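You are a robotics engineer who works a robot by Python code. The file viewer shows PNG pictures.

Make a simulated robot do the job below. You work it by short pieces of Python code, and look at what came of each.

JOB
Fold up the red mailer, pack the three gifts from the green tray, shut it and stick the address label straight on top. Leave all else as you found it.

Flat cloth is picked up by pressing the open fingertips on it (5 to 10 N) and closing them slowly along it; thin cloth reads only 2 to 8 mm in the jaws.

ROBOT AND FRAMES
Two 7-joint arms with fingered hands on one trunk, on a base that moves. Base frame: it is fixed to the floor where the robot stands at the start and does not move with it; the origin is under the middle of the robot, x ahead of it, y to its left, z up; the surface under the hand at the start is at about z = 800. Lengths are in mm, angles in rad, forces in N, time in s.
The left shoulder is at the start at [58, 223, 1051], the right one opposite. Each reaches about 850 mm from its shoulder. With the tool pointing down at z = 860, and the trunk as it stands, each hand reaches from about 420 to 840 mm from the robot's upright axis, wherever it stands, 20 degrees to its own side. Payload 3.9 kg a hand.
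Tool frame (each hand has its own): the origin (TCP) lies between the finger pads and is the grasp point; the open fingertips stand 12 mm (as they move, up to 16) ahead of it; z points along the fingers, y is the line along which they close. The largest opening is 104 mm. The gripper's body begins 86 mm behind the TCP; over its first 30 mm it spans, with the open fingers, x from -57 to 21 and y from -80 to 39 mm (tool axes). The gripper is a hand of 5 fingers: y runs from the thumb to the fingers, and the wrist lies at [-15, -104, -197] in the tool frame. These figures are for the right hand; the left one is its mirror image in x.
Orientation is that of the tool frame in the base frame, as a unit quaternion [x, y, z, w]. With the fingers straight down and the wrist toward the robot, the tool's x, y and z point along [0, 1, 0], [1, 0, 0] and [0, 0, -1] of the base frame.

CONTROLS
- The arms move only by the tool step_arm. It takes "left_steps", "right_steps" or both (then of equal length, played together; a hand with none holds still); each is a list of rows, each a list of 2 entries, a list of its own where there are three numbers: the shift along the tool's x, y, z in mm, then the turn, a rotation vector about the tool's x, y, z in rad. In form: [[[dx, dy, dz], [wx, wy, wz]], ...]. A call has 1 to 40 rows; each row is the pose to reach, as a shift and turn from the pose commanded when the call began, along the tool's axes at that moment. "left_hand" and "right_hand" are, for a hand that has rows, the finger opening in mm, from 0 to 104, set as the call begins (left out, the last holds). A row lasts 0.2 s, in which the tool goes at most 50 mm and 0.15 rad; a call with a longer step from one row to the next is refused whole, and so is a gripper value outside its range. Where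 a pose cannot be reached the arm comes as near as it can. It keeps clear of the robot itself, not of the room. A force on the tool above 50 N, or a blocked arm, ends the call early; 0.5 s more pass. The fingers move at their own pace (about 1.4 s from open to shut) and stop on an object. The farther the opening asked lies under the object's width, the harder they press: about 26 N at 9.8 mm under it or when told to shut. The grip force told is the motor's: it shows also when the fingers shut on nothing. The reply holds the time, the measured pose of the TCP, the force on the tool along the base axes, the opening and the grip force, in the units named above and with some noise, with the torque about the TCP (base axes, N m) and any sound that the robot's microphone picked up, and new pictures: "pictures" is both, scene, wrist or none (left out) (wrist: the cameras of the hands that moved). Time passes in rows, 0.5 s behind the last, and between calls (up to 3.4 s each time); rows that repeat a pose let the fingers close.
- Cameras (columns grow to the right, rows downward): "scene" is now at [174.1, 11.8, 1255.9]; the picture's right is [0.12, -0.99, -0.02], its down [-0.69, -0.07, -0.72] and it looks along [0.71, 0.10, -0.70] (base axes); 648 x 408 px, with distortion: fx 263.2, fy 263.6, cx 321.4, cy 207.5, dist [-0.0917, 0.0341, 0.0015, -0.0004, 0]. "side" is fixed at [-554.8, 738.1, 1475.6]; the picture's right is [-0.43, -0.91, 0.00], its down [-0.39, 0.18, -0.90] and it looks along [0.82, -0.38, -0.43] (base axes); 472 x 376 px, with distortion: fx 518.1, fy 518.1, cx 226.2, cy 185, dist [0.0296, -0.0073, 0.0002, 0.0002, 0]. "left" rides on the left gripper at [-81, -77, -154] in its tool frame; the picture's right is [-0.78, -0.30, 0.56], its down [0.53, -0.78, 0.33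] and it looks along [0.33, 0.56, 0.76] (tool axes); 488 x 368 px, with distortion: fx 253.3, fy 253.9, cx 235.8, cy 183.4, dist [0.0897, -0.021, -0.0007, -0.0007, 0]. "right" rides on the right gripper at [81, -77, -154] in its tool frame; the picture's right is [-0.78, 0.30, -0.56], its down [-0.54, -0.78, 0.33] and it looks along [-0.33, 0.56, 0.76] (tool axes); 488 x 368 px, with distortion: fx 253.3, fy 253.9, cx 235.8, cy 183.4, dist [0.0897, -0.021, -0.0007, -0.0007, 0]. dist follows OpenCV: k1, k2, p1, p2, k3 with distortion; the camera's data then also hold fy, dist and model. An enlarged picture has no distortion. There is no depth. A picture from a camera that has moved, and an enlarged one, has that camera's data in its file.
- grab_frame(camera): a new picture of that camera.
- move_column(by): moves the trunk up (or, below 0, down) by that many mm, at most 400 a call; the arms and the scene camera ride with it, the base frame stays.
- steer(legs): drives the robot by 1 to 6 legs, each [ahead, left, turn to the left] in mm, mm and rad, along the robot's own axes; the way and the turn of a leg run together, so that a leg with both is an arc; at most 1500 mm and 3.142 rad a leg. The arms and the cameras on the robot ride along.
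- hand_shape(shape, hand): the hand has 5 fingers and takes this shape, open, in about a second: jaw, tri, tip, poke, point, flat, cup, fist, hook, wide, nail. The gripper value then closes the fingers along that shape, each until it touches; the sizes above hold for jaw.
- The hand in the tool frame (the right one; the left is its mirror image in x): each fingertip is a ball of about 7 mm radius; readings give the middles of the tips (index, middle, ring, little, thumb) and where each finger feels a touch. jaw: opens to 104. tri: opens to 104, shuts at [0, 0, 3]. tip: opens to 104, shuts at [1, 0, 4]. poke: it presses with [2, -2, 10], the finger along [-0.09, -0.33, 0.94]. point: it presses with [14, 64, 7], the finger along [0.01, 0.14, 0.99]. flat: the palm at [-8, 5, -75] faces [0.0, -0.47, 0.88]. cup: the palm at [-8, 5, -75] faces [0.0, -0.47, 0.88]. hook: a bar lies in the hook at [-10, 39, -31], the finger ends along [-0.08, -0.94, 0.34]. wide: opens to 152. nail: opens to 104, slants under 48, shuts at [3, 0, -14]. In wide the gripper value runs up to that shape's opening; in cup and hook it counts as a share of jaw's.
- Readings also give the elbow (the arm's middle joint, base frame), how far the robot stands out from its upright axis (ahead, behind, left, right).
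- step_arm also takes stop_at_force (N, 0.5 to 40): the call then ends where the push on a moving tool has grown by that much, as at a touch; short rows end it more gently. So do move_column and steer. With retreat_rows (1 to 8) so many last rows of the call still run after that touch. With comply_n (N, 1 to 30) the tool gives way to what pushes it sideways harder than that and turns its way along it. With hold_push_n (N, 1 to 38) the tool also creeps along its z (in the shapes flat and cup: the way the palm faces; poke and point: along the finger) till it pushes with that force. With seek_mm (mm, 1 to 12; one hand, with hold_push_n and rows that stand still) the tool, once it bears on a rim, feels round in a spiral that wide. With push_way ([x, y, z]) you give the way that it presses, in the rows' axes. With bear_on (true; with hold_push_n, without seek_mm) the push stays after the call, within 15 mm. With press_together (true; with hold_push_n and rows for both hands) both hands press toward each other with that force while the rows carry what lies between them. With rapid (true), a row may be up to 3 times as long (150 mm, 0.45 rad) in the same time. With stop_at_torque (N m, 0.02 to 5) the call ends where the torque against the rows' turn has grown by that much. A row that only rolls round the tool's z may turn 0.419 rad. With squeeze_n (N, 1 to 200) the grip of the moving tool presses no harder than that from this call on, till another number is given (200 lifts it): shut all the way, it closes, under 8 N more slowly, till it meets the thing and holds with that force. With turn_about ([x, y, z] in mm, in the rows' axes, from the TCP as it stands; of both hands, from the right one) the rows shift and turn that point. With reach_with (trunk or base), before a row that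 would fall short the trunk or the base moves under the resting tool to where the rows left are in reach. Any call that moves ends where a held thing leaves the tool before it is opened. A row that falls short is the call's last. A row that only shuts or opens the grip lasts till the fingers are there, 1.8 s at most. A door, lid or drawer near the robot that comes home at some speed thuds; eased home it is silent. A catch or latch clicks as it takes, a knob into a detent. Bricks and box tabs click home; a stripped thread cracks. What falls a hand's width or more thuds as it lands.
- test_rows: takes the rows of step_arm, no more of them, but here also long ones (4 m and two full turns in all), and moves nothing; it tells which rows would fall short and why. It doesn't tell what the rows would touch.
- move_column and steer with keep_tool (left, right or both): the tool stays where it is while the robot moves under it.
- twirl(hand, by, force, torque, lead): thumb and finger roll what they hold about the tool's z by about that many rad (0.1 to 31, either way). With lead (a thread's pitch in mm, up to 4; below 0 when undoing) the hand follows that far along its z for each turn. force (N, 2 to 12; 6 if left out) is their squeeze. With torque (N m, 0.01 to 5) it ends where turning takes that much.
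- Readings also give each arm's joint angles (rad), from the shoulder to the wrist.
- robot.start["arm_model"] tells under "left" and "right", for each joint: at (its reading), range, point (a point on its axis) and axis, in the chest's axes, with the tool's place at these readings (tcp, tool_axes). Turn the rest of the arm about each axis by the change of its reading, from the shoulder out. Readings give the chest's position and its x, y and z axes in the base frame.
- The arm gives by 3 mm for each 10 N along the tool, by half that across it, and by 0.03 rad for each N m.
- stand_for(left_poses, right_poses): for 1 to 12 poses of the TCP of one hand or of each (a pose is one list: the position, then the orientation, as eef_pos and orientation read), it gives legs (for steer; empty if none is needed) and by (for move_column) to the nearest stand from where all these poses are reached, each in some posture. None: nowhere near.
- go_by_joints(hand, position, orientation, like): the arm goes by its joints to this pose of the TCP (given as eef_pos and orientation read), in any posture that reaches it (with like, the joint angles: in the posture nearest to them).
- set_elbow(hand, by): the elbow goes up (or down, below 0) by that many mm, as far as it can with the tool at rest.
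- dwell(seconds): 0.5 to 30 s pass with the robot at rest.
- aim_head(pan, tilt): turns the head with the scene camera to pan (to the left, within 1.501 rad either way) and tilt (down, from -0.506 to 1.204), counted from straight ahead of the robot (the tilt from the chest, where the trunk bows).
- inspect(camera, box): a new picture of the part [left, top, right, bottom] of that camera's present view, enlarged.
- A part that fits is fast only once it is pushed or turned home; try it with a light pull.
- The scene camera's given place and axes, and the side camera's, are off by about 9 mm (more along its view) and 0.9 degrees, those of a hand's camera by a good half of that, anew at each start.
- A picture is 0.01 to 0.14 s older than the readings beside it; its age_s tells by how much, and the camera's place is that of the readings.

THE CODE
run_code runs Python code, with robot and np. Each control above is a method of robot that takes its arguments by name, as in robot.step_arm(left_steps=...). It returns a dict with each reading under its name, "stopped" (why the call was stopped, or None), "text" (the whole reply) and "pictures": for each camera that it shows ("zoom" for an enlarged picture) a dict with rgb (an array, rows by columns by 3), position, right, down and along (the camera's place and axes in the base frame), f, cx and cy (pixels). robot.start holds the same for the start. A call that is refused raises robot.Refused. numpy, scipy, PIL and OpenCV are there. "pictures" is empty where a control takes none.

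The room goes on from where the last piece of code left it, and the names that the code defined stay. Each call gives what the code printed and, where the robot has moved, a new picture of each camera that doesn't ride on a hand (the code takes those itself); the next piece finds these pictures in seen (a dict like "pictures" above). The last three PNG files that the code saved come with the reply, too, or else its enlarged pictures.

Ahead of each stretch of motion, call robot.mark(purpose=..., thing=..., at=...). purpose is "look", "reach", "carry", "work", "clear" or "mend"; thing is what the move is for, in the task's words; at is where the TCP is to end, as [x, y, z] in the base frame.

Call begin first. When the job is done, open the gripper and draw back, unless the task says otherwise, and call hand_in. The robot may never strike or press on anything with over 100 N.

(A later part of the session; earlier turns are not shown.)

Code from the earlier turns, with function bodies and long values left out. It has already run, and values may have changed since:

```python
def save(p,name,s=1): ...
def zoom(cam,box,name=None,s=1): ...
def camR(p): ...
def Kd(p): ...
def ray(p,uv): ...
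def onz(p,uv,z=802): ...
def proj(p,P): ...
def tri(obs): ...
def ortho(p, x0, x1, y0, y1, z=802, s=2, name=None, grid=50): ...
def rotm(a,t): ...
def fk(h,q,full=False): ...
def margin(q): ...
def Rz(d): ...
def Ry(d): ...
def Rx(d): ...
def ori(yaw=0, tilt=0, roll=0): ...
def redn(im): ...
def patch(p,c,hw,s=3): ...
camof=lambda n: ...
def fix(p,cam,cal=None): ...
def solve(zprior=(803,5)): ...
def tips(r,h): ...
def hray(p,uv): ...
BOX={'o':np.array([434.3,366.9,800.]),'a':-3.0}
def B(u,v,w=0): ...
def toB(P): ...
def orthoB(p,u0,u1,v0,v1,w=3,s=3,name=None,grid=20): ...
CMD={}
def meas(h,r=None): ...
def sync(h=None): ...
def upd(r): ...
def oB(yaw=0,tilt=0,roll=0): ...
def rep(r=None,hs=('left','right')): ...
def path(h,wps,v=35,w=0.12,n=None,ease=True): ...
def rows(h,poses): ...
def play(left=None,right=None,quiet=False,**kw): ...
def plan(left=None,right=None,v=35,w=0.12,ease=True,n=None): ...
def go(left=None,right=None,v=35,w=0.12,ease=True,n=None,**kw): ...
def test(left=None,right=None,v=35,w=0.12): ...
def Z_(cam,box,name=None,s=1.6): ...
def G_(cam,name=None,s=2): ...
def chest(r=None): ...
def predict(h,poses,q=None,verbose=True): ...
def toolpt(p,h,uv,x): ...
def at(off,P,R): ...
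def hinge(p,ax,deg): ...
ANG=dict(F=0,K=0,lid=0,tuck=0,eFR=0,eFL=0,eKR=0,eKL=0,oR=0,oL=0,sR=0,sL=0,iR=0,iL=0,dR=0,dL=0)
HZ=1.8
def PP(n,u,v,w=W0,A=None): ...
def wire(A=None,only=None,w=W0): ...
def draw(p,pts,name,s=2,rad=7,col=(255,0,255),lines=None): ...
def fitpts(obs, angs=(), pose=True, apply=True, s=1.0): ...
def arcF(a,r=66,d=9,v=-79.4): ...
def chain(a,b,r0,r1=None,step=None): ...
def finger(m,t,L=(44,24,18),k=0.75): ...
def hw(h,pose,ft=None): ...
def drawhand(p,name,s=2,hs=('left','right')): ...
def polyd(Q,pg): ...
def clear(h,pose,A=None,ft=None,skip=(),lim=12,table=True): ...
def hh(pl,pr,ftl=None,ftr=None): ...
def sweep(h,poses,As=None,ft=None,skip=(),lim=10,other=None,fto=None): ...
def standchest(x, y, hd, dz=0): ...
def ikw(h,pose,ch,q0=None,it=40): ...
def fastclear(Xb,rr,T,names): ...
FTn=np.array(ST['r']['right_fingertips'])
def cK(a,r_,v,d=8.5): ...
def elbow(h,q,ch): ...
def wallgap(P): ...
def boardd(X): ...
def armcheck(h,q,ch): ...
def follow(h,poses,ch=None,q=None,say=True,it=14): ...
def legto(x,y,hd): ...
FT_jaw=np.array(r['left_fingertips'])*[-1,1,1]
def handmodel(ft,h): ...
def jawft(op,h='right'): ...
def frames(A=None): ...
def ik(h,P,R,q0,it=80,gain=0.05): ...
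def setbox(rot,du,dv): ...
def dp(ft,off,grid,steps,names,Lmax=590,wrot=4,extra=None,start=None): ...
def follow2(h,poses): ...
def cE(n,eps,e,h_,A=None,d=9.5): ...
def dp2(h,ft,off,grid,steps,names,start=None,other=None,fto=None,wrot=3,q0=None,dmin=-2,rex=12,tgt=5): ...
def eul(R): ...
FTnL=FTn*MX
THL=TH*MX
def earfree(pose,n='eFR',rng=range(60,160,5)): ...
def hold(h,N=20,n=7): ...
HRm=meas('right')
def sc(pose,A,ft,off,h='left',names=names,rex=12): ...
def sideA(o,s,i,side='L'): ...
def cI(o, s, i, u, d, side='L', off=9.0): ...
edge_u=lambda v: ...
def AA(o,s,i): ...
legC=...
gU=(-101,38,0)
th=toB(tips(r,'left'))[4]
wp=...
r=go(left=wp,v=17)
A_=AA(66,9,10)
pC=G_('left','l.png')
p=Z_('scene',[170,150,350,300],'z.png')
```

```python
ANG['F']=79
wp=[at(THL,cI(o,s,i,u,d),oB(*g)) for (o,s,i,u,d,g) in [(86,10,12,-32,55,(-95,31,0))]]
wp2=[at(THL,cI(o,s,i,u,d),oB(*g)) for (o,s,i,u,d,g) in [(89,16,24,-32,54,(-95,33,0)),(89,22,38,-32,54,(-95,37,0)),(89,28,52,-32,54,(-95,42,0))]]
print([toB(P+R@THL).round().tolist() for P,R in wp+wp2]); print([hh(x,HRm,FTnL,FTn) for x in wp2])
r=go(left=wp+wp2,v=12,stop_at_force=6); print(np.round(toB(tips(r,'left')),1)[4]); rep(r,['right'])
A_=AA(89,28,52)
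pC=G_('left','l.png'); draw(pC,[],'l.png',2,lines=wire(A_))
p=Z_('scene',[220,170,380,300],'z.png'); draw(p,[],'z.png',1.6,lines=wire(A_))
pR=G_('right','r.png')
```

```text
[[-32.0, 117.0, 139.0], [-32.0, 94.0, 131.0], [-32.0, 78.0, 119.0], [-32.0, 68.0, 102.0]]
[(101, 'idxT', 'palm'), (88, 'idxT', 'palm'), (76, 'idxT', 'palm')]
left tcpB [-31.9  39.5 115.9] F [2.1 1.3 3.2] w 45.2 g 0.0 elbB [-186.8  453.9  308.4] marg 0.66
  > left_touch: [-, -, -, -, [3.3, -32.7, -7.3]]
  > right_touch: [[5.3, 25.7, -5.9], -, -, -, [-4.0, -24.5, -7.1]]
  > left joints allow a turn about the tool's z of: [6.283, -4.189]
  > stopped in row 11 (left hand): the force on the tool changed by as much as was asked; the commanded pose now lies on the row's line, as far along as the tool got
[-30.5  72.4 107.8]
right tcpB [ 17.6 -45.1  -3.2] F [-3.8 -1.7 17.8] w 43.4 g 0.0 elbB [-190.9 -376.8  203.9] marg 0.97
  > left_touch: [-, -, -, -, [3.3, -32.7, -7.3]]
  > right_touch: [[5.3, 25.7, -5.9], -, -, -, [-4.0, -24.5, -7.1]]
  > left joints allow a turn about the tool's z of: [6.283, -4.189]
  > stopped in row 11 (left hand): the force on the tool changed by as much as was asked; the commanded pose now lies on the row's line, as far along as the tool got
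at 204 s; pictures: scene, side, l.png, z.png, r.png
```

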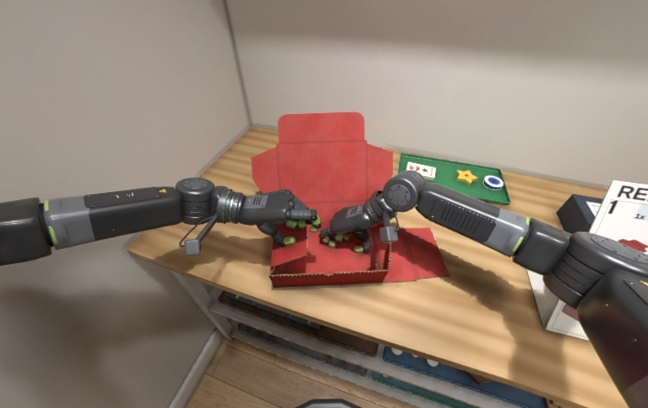

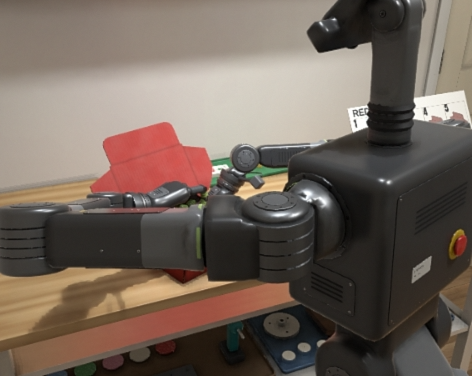

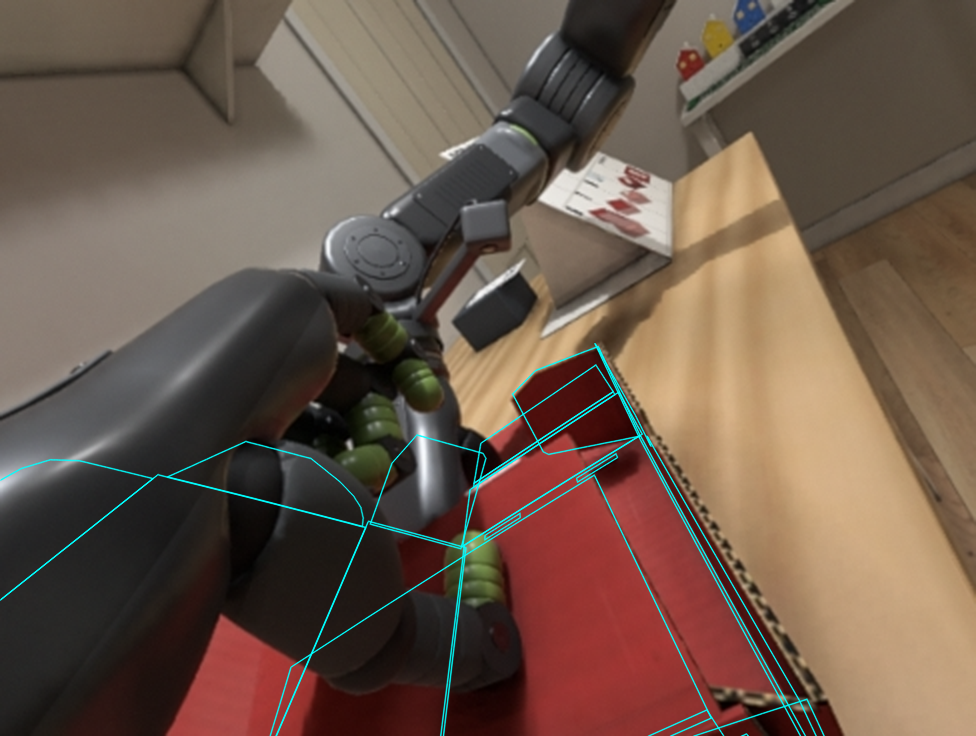

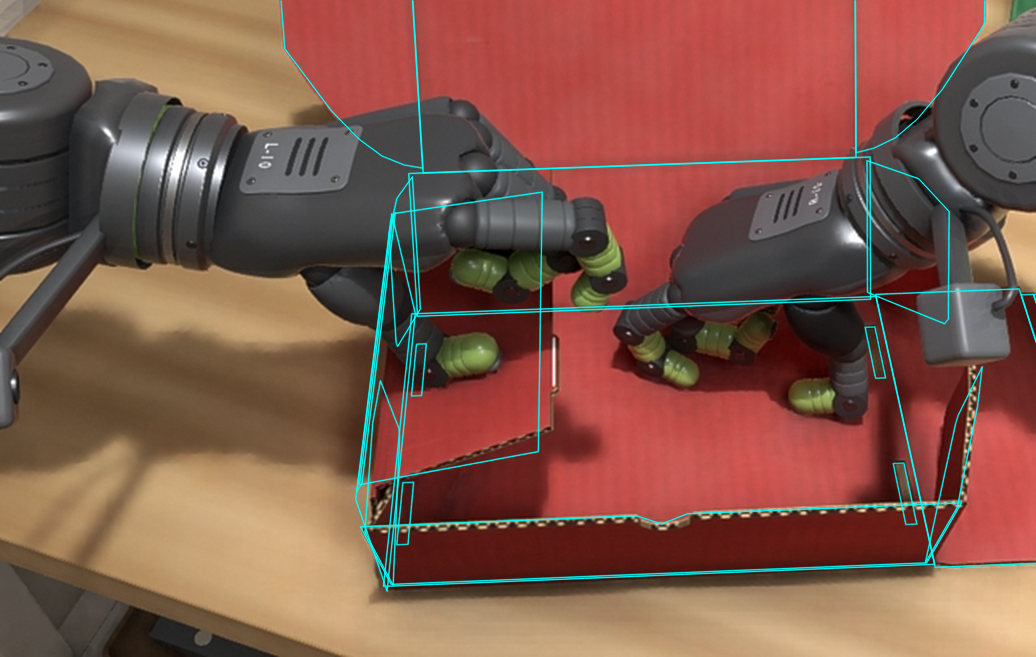

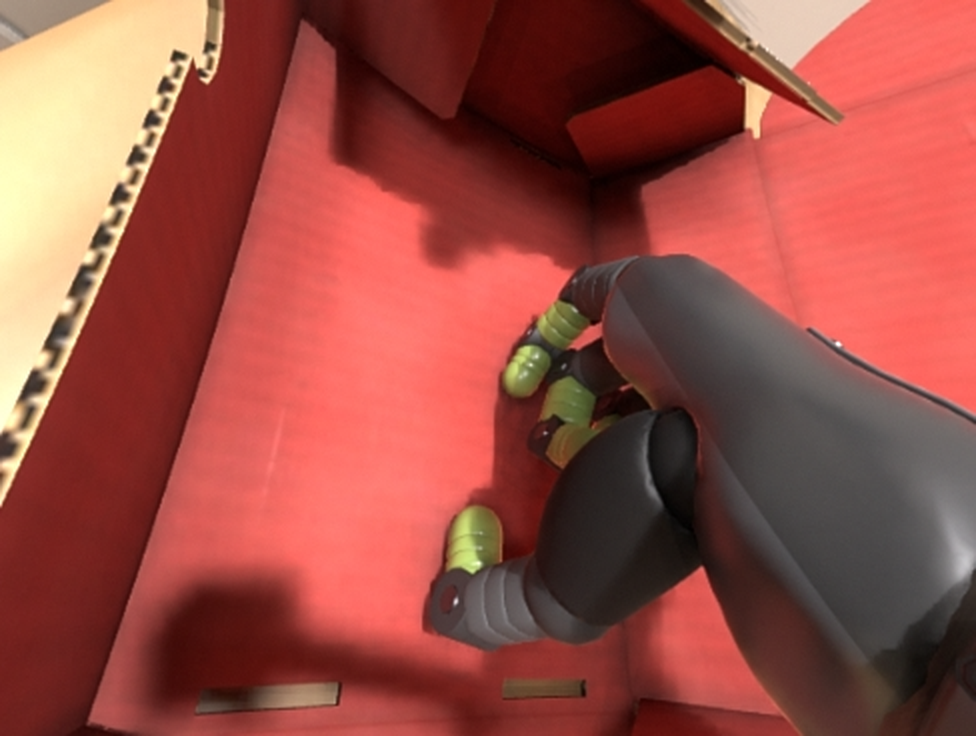

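```python
ANG.update(AA(92,25,43)); ANG['eFL']=104; ANG['eKL']=115; ANG['F']=79
fitpts([(pC,(574,433),'iL',(-71,276,0.3)),(p,(552,430),'iL',(-71,276,0.3)),(pR,(841,121),'iL',(71,276,0.3))],('oL','iL'),pose=False,s=1.6) if False else None
def fit2(obs,angs=(),pose=False,apply=True):
    fitpts([(q,np.array(uv)/s_,n,c) for q,uv,s_,n,c in obs],angs,pose,apply,1.0)
fit2([(pC,(574,433),2,'iL',(-71,276,0.3)),(p,(552,430),1.6,'iL',(-71,276,0.3)),(pR,(841,121),2,'iL',(71,276,1.8))],('oL','iL'))
def earpose(K,eps,e,h_,beta,back=0,side=0,n='eKR'):
    T=frames({'K':K,n:eps})[n]; M=Rz(BOX['a'])@T[:3,:3]
    hd=M@[1,0,0]; ed=M@[0,-1,0]; nin=M@[0,0,1]   # along hinge (up), along ear, inner normal
    b=np.radians(beta); z=-hd*np.cos(b)-ed*np.sin(b); y=nin; x=np.cross(y,z)
    P=PP(n,76.5+h_,-(118+e),HZ,{'K':K,n:eps}); return (P-z*back+y*side,np.array([x,y,z]).T)
nR=['base','F','K','lid','dR','eKR','eFR','oR','iL']
for beta in (15,25,35):
    for K in (54,72,89):
        po=earpose(K,70,56,44,beta); q,m=ikw('right',po,chest(),None,80)
        c=clear('right',po,{'K':K},jawft(4),lim=25); c={k:round(v) for k,v in c.items() if 'eKR' not in k}
        print(beta,K,toB(po[0]).round(),eul(po[1]),round(m,2),round(armcheck('right',q,chest())),c,hh(meas('left'),po,FTnL,jawft(4)))
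```

```text
box [434.1 333.8 800. ] 17.87 {'oL': 97.0, 'iL': 36.3} res [3.2 0.7 2.6]
15 54 [  60. -137.   68.] [110.  12.  19.] 0.11 162 {'ring/K': 25, 'ringT/K': 23, 'litT/K': 13, 'lit/K': 14, 'litT/lid': 15, 'palm/lid': 23, 'lit/lid': 14, 'litT/dR': 16, 'palm/dR': 18, 'wrist/dR': 23, 'lit/dR': 15} (156, 'idx', 'idx')
15 72 [  40. -137.   60.] [109.   6.   2.] 0.47 56 {'ring/K': 25, 'ringT/K': 23, 'litT/K': 13, 'lit/K': 14, 'litT/lid': 15, 'palm/lid': 23, 'lit/lid': 14, 'litT/dR': 16, 'palm/dR': 18, 'wrist/dR': 23, 'lit/dR': 15} (135, 'idx', 'palm')
15 89 [  25. -137.   47.] [110.   0. -14.] 0.77 55 {'ring/K': 25, 'ringT/K': 23, 'litT/K': 13, 'lit/K': 14, 'litT/lid': 15, 'palm/lid': 23, 'lit/lid': 14, 'litT/dR': 16, 'palm/dR': 18, 'wrist/dR': 23, 'lit/dR': 15} (122, 'idx', 'palm')
25 54 [  60. -137.   68.] [108.  12.   9.] 0.31 83 {'ringT/K': 24, 'litT/K': 17, 'lit/K': 19, 'litT/lid': 18, 'lit/lid': 19, 'litT/dR': 18, 'lit/dR': 19} (154, 'idx', 'idx')
25 72 [  40. -137.   60.] [108.   6.  -8.] 0.64 50 {'ringT/K': 24, 'litT/K': 17, 'lit/K': 19, 'litT/lid': 18, 'lit/lid': 19, 'litT/dR': 18, 'lit/dR': 19} (134, 'idx', 'palm')
25 89 [  25. -137.   47.] [110.   0. -24.] 0.87 61 {'ringT/K': 24, 'litT/K': 17, 'lit/K': 19, 'litT/lid': 18, 'lit/lid': 19, 'idx/eFR': 19, 'litT/dR': 18, 'lit/dR': 19} (124, 'idx', 'palm')
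35 54 [  60. -137.   68.] [106.  12.  -1.] 0.49 56 {'litT/K': 22, 'litT/lid': 23, 'litT/dR': 22} (151, 'idx', 'palm')
35 72 [  40. -137.   60.] [107.   6. -18.] 0.8 53 {'litT/K': 22, 'litT/lid': 23, 'litT/dR': 22} (132, 'idx', 'palm')
35 89 [  25. -137.   47.] [110.   0. -34.] 0.76 62 {'litT/K': 22, 'litT/lid': 23, 'idx/eFR': 13, 'palm/eFR': 18, 'litT/dR': 22} (126, 'idx', 'palm')
at 204 s; pictures: none, as the robot has not moved
```

```python
BETA=29
PR0,RR0=meas('right'); CMD['right']=(PR0-[0,0,8],RR0)
pre=earpose(54,70,56,44,BETA,back=62,side=-4)
wpR=[(PR0+[0,0,35],RR0),(B(26,-70,92),oB(86,5,4)),pre]
ps=plan(right=wpR,v=28)['right']; sweep('right',ps[1:],ft=FTn,other=meas('left'),fto=FTnL,lim=14); follow2('right',ps)
sweep('right',[pre],ft=FT_jaw,other=meas('left'),fto=FTnL,lim=25); print(toB(pre[0]),eul(pre[1]))
```

```text
right {} hands (52, 'ring', 'idx', 2)
0.97/47 0.94/48 0.93/50 0.85/52 0.76/53 0.64/56 0.52/60 0.40/67 0.29/79 [-153.  -343.6  274.2]
right {} hands (130, 'idx', 'idxT', 0)
[  69.9 -151.2  128. ] [107.  12.   5.]
at 204 s; pictures: none, as the robot has not moved
```

```python
robot.mark(purpose='reach',thing='back-right ear of the red mailer (to hold the back wall upright)',at=earpose(54,70,56,44,BETA)[0].tolist())
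r=go(right=wpR,v=28); print('err',np.round(meas('right')[0]-CMD['right'][0],1)); sync('right')
r=upd(robot.hand_shape(shape='jaw',hand='right')); rep(r)
pR=G_('right','r.png'); draw(pR,[],'r.png',2,lines=wire())
p=Z_('scene',[240,150,440,300],'z.png'); draw(p,[],'z.png',1.6,lines=wire())
```

```text
right tcpB [  70.6 -155.8  122.8] F [-0.2 -0.  -0.9] w 44.9 g 0.0 elbB [-149.9 -346.9  266.5] marg 0.27
  > left_touch: [-, -, -, -, [2.9, -33.1, -7.0]]
  > right joints allow a turn about the tool's z of: [4.189, -0.349]
err [ 2.1 -4.2 -5.2]
left tcpB [-32.2  39.6 115.3] F [-0.1  0.   3.5] w 45.2 g 0.1 elbB [-187.8  455.6  306.9] marg 0.66
right tcpB [  71.  -155.7  123. ] F [-0.8 -0.1 -0.2] w 100.1 g 0.1 elbB [-154.5 -346.6  267.5] marg 0.27
  > left_touch: [-, -, -, -, [3.2, -34.3, -7.6]]
at 208 s; pictures: scene, side, r.png, z.png
```

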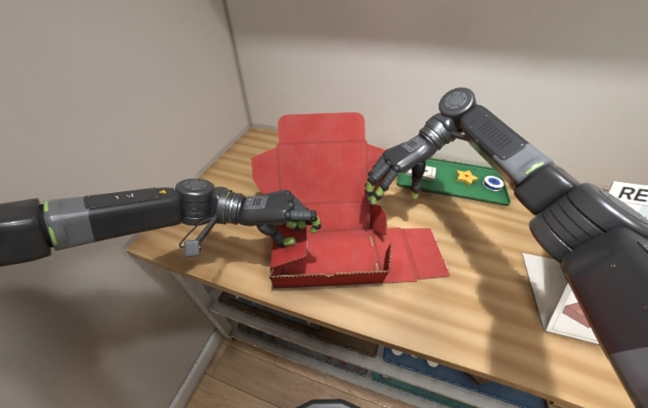

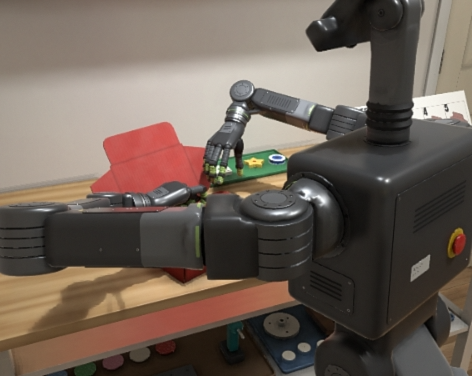

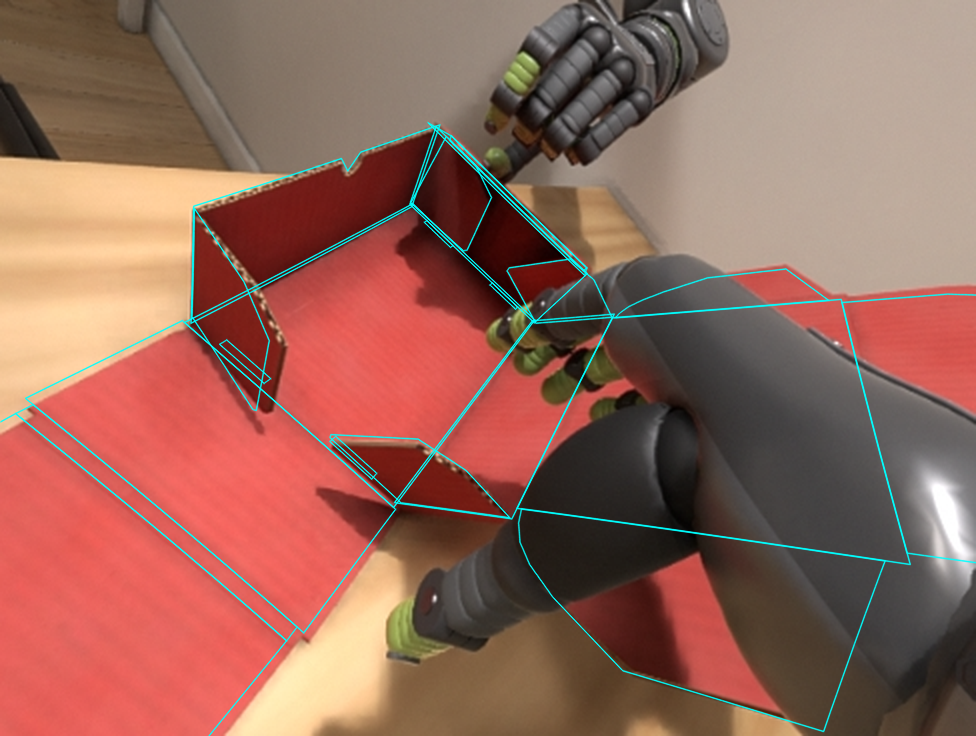

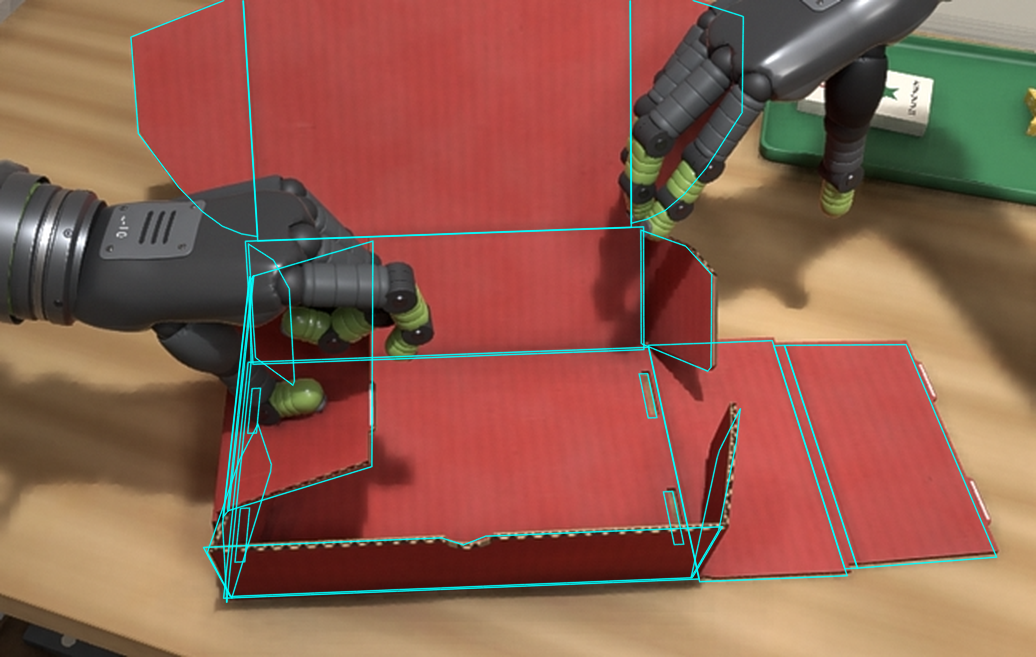

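```python
ANG.update(sideA(90,38,30))
fit2([(p,(997,556),1.6,'iR',(-71,-276)),(p,(906,343),1.6,'iR',(71,-276)),(pR,(305,640),2,'oR',(78,-196.5)),(pR,(28,403),2,'oR',(-78,-196.5)),(p,(229,600),1.6,'F',(-76.5,118,0.3)),
      (pR,(786,266),2,'dL',(294,111)) if False else (pR,(623,671),2,'dR',(217,-176)),(pR,(333,441),2,'eKR',(134,-190,1.8)),(p,(715,273),1.6,'eKR',(134,-190,1.8))],('K','eKR'),pose=True)
K0=ANG['K']; E0=ANG['eKR']
gp=earpose(K0,E0,55,43,BETA)
wp=[earpose(K0,E0,55,43,BETA,back=30),gp]
ps=plan(right=wp,v=12)['right']; sweep('right',ps,ft=jawft(50),lim=12); print(len(ps))
```

```text
box [437.2 332.1 800. ] 17.48 {'K': 62.0, 'eKR': 65.1} res [ 1.3  2.3  2.2  2.1  3.1  8.2 21.  12.8]
right {} hands 
7
at 208 s; pictures: none, as the robot has not moved
```

```python
ANG['K']=54; ANG['eKR']=70
fit2([(p,(997,556),1.6,'iR',(-71,-276)),(p,(906,343),1.6,'iR',(71,-276)),(pR,(305,640),2,'oR',(78,-196.5)),(pR,(28,403),2,'oR',(-78,-196.5)),(p,(229,600),1.6,'F',(-76.5,118,0.3)),
      (pR,(623,671),2,'dR',(217,-176)),(pR,(331,441),2,'eKR',(81,-189,1.8)),(pR,(419,442),2,'eKR',(134,-190,1.8)),(p,(715,273),1.6,'eKR',(134,-190,1.8)),(p,(131,38),1.6,'dL',(272,176))],('K','eKR'),pose=True)
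K0=ANG['K']; E0=ANG['eKR']
draw(pR,[],'r.png',2,lines=wire())
gp=earpose(K0,E0,55,43,BETA)
wp=[earpose(K0,E0,55,43,BETA,back=30),gp]
ps=plan(right=wp,v=12)['right']; sweep('right',ps,ft=jawft(50),lim=16); print(len(ps))
```

```text
box [435.4 333.6 800. ] 17.99 {'K': 54.0, 'eKR': 70.3} res [1.4 0.9 1.9 1.2 0.9 0.9 1.4 1.  1.  1.4]
right {} hands 
7
at 208 s; pictures: r.png
```

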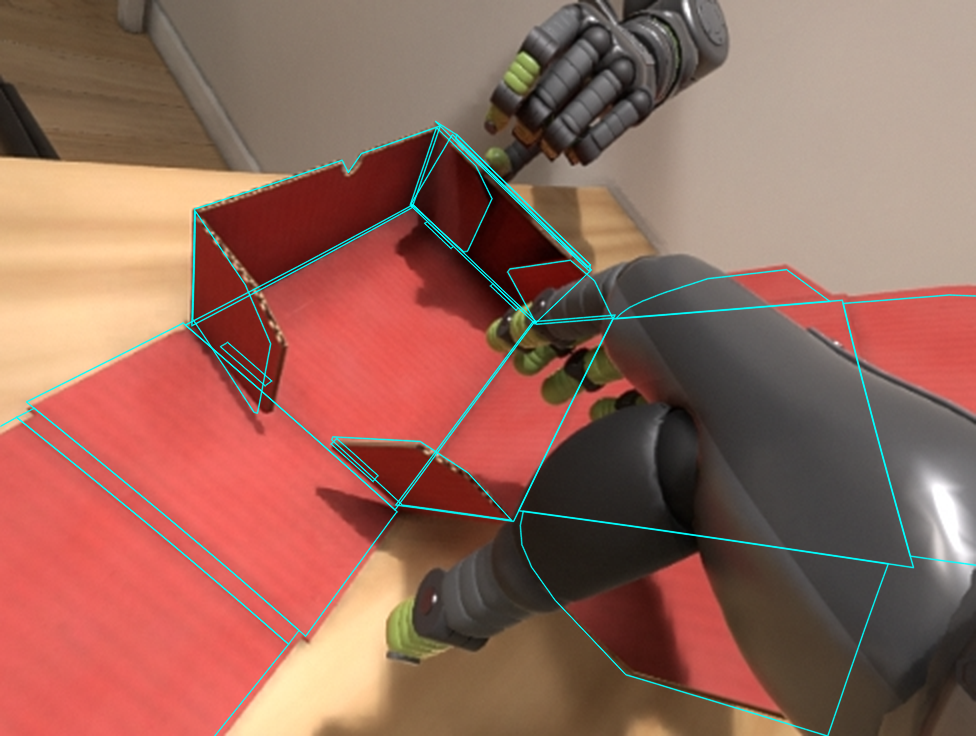

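```python
r=go(right=wp,v=12,right_hand=30)
print('err',np.round(meas('right')[0]-CMD['right'][0],1))
r=play(right=[CMD['right']]*3,right_hand=0,squeeze_n=18); rep(r,['left'])
print(np.round(toB(tips(r,'right')),1))
pR=G_('right','r.png'); draw(pR,[],'r.png',2,lines=wire())
```

```text
right tcpB [  60.7 -134.4   69.1] F [ 0.4 -0.2 -0.1] w 31.3 g 0.1 elbB [-164.6 -339.9  236.6] marg 0.37
  > left_touch: [-, -, -, -, [2.4, -37.3, -9.5]]
  > right joints allow a turn about the tool's z of: [4.363, -0.524]
err [0.1 2.3 2.1]
right tcpB [  60.6 -134.9   68.4] F [-0.4  1.6  0. ] w 0.1 g 17.9 elbB [-164.6 -339.9  236.6] marg 0.37
  > left_touch: [-, -, -, -, [2.9, -32.9, -7.1]]
  > right_touch: [[6.4, -0.9, 3.2], [-10.1, 0.5, 3.7], [-26.5, -1.2, 0.5], -, [0.8, -3.0, 2.2]]
  > right joints allow a turn about the tool's z of: [4.363, -0.524]
left tcpB [-32.9  40.5 115.2] F [0.3 0.5 3.4] w 44.4 g 0.1 elbB [-188.   456.6  306.9] marg 0.66
  > left_touch: [-, -, -, -, [2.9, -32.9, -7.1]]
  > right_touch: [[6.4, -0.9, 3.2], [-10.1, 0.5, 3.7], [-26.5, -1.2, 0.5], -, [0.8, -3.0, 2.2]]
  > right joints allow a turn about the tool's z of: [4.363, -0.524]
[[  53.5 -131.6   67. ]
 [  68.1 -127.6   64.4]
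 [  84.6 -122.3   66.5]
 [ 101.4 -121.5   76.8]
 [  61.6 -141.8   64.6]]
at 212 s; pictures: scene, side, r.png
```

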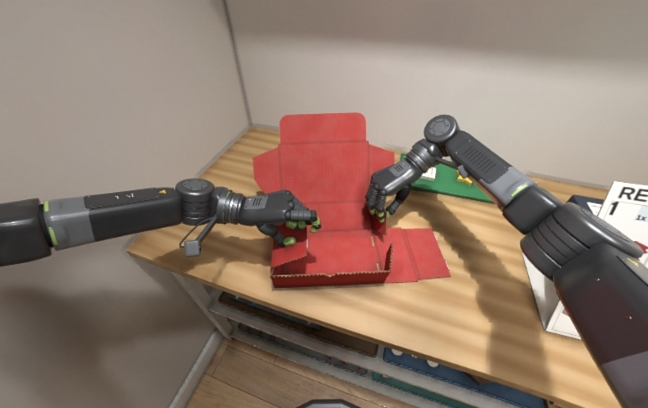

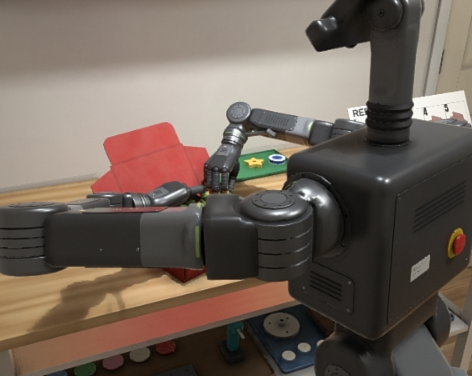

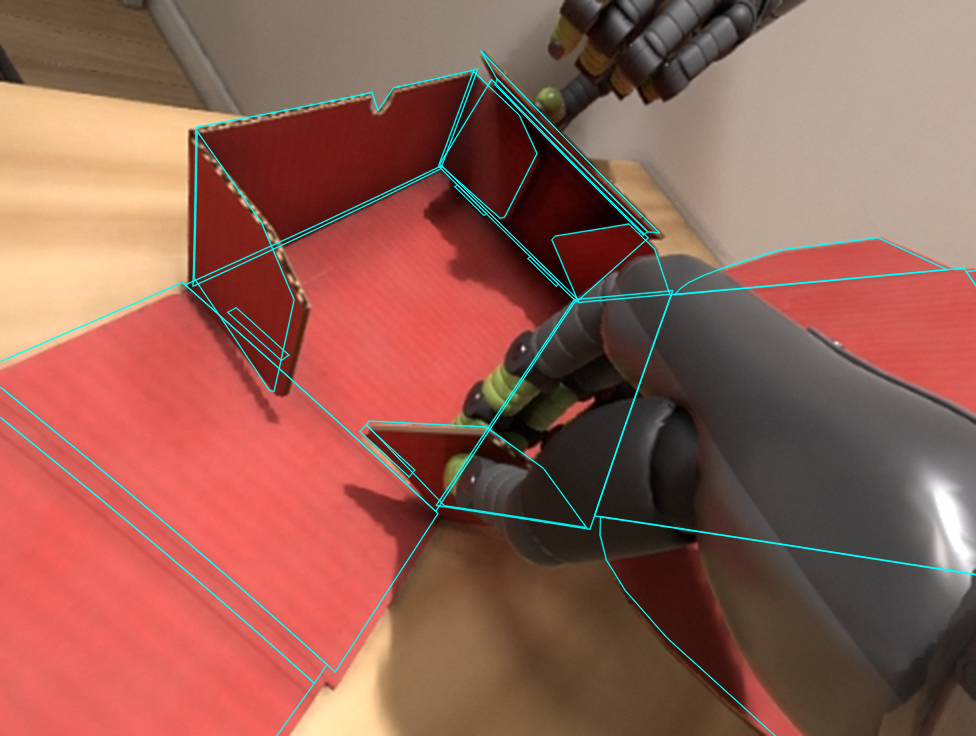

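```python
def rotK(pose,deg):
    ax=Rz(BOX['a'])@np.array([0,-1.,0]); c=B(76.5,0,HZ); M=rotm(ax,np.radians(deg)); return (c+M@(pose[0]-c),M@pose[1])
sync('right'); G0=CMD['right']
wp=[rotK(G0,d) for d in (9,18,27,34)]
print([toB(x[0]).round().tolist() for x in wp])
robot.mark(purpose='work',thing='back wall of the red mailer (hold upright)',at=wp[-1][0].tolist())
r=go(right=wp,v=8,w=0.075,stop_at_force=10); rep(r,['left'])
A_={'K':88,'eKL':90}
pR=G_('right','r.png'); draw(pR,[],'r.png',2,lines=wire(A_))
p=Z_('scene',[220,90,440,300],'z.png'); draw(p,[],'z.png',1.6,lines=wire(A_))
pC=G_('left','l.png')
```

```text
[[50.0, -135.0, 65.0], [41.0, -135.0, 60.0], [32.0, -135.0, 54.0], [26.0, -135.0, 48.0]]
right tcpB [  23.8 -134.6   48.3] F [-0.6  0.6  2.6] w 0.0 g 17.6 elbB [-254.6 -445.9  211. ] marg 0.81
  > left_touch: [-, -, -, -, [2.8, -33.4, -7.8]]
  > right_touch: [[8.4, -0.1, 2.6], [-9.8, -0.7, 3.6], [-26.8, -2.0, -0.1], -, [1.2, -3.3, 1.7]]
  > right joints allow a turn about the tool's z of: [3.491, -3.142]
left tcpB [-33.5  40.5 115.2] F [0.1 1.2 2. ] w 44.8 g 0.1 elbB [-188.6  456.2  307.8] marg 0.66
  > left_touch: [-, -, -, -, [2.8, -33.4, -7.8]]
  > right_touch: [[8.4, -0.1, 2.6], [-9.8, -0.7, 3.6], [-26.8, -2.0, -0.1], -, [1.2, -3.3, 1.7]]
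  > right joints allow a turn about the tool's z of: [3.491, -3.142]
at 215 s; pictures: scene, side, r.png, z.png, l.png
```

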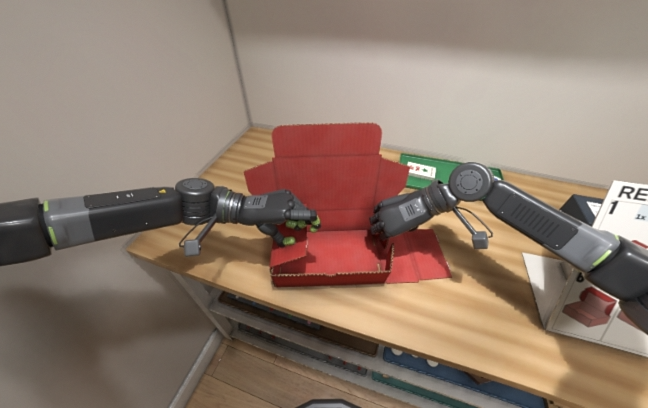

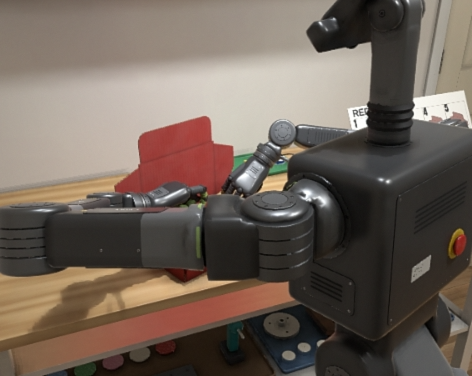

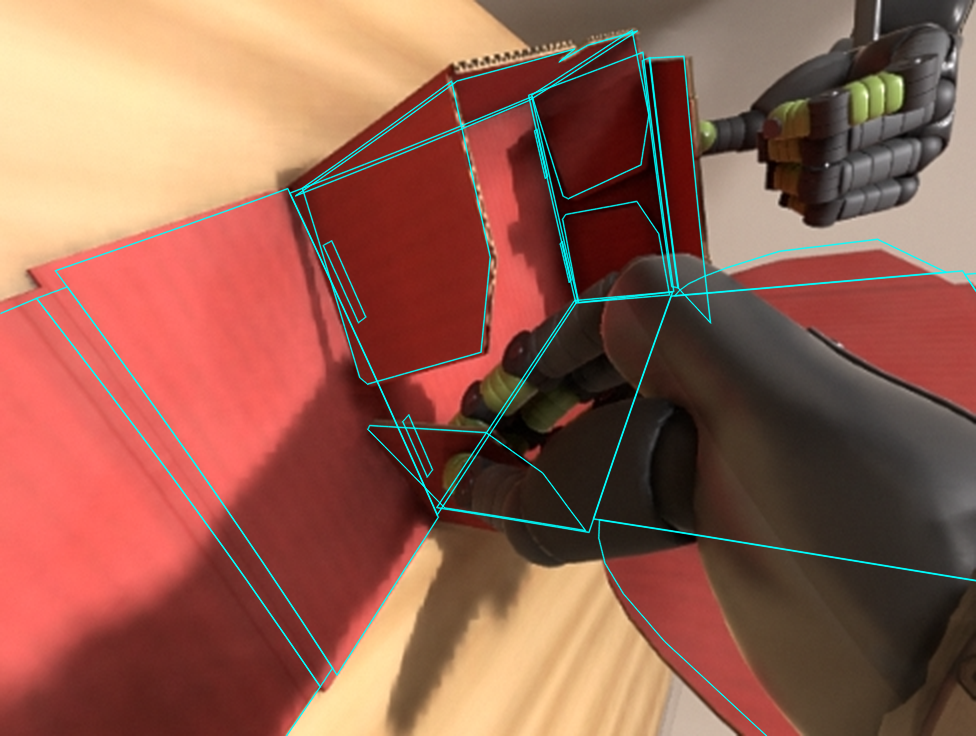

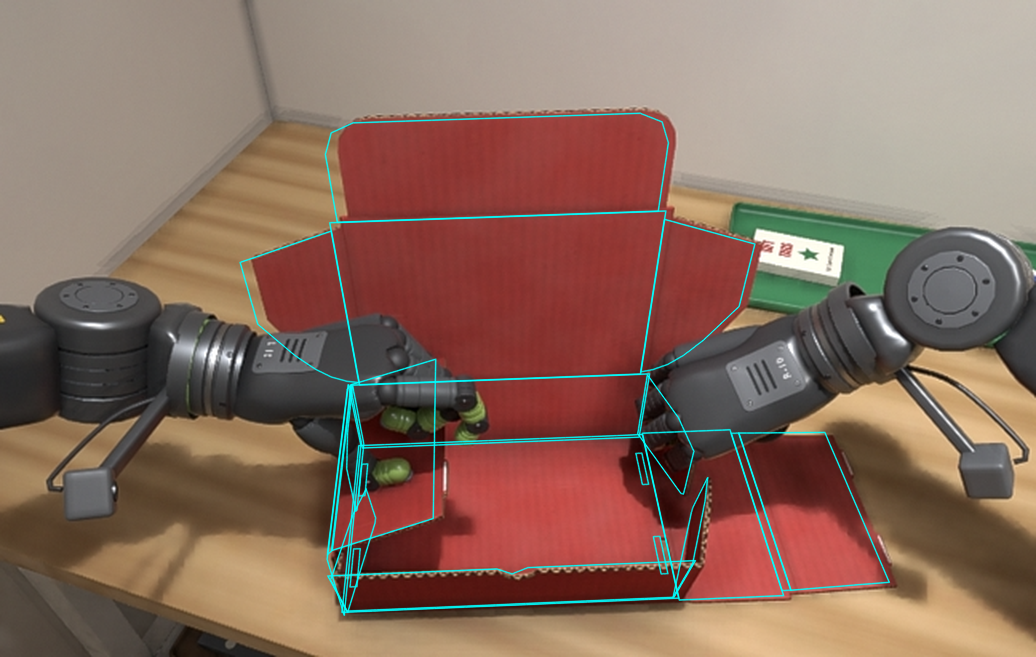

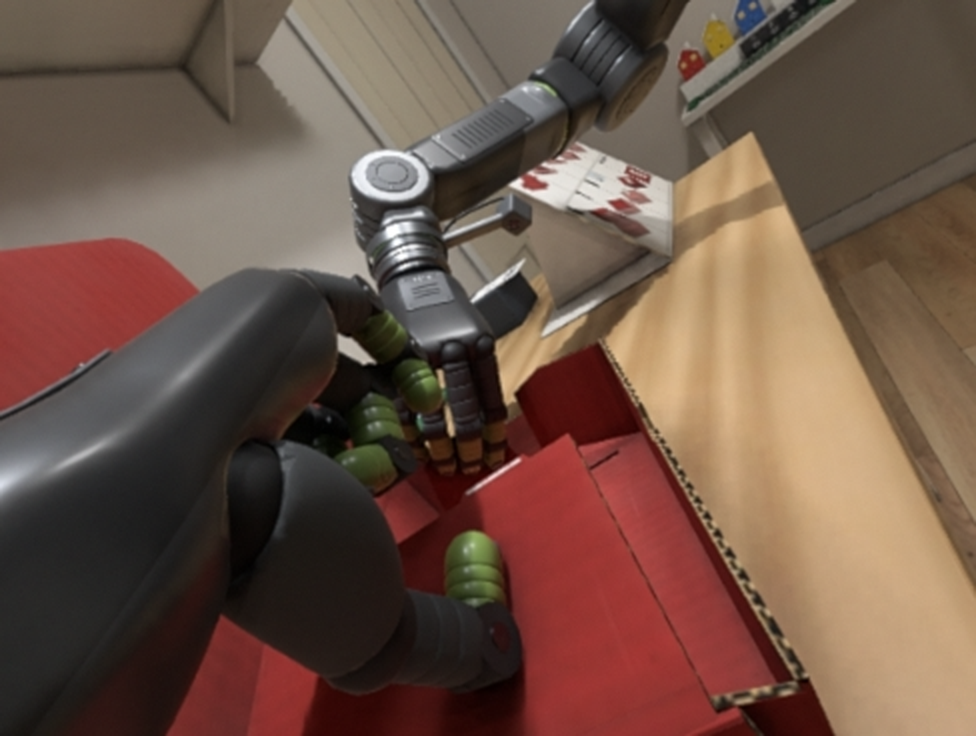

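```python
zR=Z_('right',[240,5,380,165],'zr.png',1.8)
zL=Z_('left',[290,200,450,368],'zl.png',1.8)
zS=Z_('scene',[255,230,325,295],'zs.png',1.8)
```

```text
at 215 s; pictures: zr.png, zl.png, zs.png
```

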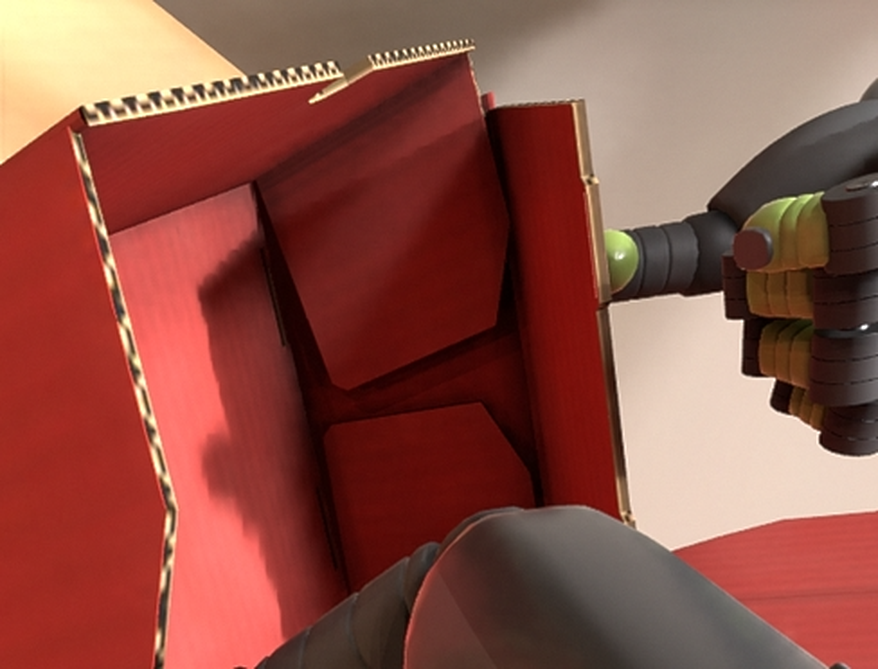

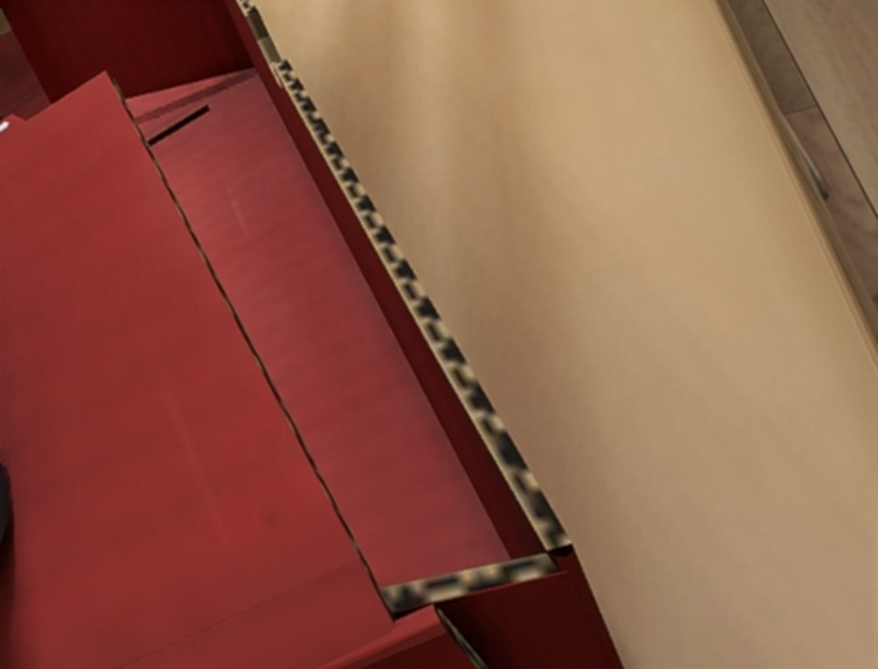

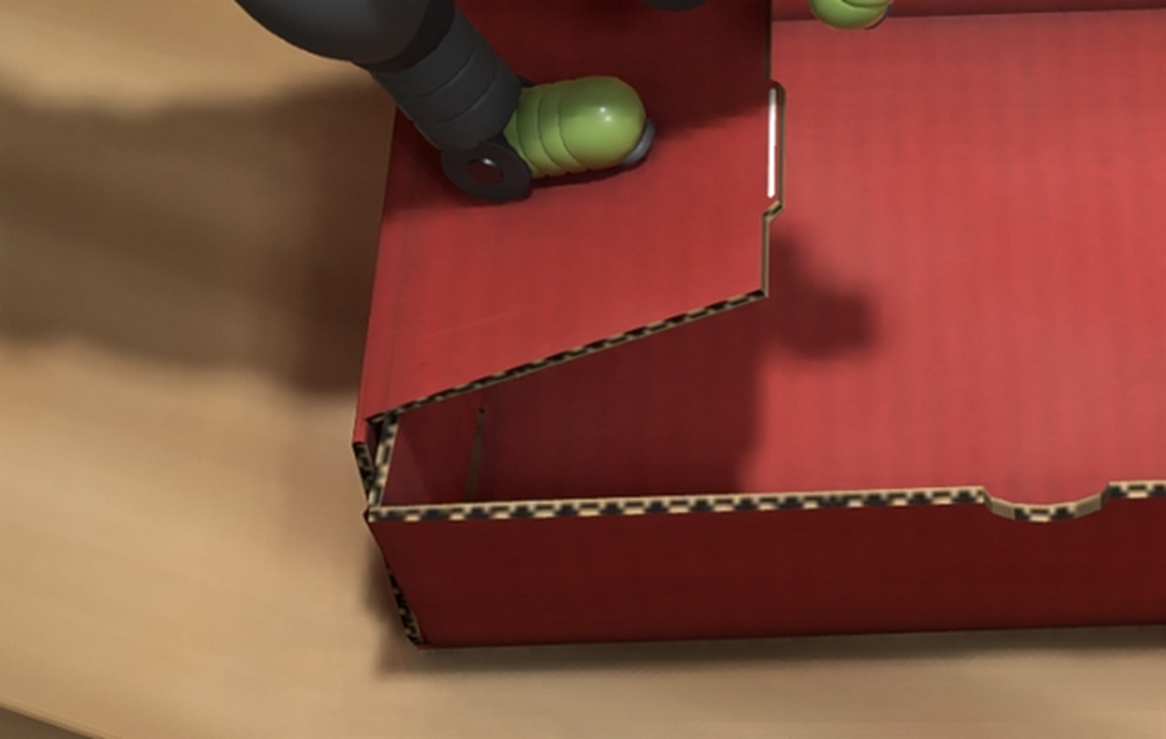

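```python
ANG['K']=88; ANG['eKL']=90
fit2([(zS,(370,516),1.8,'F',(-151.5,118,1.8)),(zS,(425,648),1.8,'F',(-76.5,118,0.3)),(zS,(355,443),1.8,'oL',(-78,196.5,0.3)),(zS,(765,293),1.8,'iL',(-71,276,0.3)),(zS,(385,413),1.8,'iL',(-74,203,0.3)),
 (zR,(497,323),1.8,'eFL',(-134,190,3.3)),(zR,(509,232),1.8,'eFL',(-146.5,165,3.3)),(zR,(350,390),1.8,'eFL',(-83,190,3.3)),(zR,(470,50),1.8,'F',(-151.5,118,3.3)),(zR,(84,122),1.8,'F',(-151.5,-118,3.3)),
 (zR,(482,403),1.8,'eKL',(134,190,3.3)),(zR,(573,101),1.8,'iL',(-71,276,3.3)),(zL,(107,72),1.8,'iL',(-71,276,0.3)),(zL,(572,546),1.8,'F',(-151.5,118,0.3)),(zL,(436,607),1.8,'oL',(-78,196.5,0.3)),
 (p,(895,586),1.6,'iR',(-71,-276)),(p,(832,433),1.6,'iR',(71,-276)),(p,(252,259),1.6,'dL',(272,176)),(p,(760,243),1.6,'dR',(272,-176))],('F','eFL','oL','sL','iL','K','eKL'),pose=True)
draw(zR,[],'zr.png',1.8,lines=wire()); draw(zS,[],'zs.png',1.8,lines=wire())
print(toB(PP('eFL',-146.5,165,HZ)),toB(PP('sL',-44,203,HZ)),toB(PP('sL',-44,196.5,HZ)))
```

```text
box [436.8 329.  800. ] 17.31 {'F': 79.2, 'eFL': 89.5, 'oL': 91.5, 'sL': 68.0, 'iL': -3.8, 'K': 87.0, 'eKL': 87.4} res [2.2 0.5 0.9 1.9 1.5 1.7 3.6 2.6 0.9 1.8 1.4 2.3 1.5 1.6 1.4 0.6 1.2 2.3 1.5]
[-43.5 118.4  79.4] [-44.  112.9  79.6] [-44.  119.   77.3]
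at 215 s; pictures: zr.png, zs.png
```

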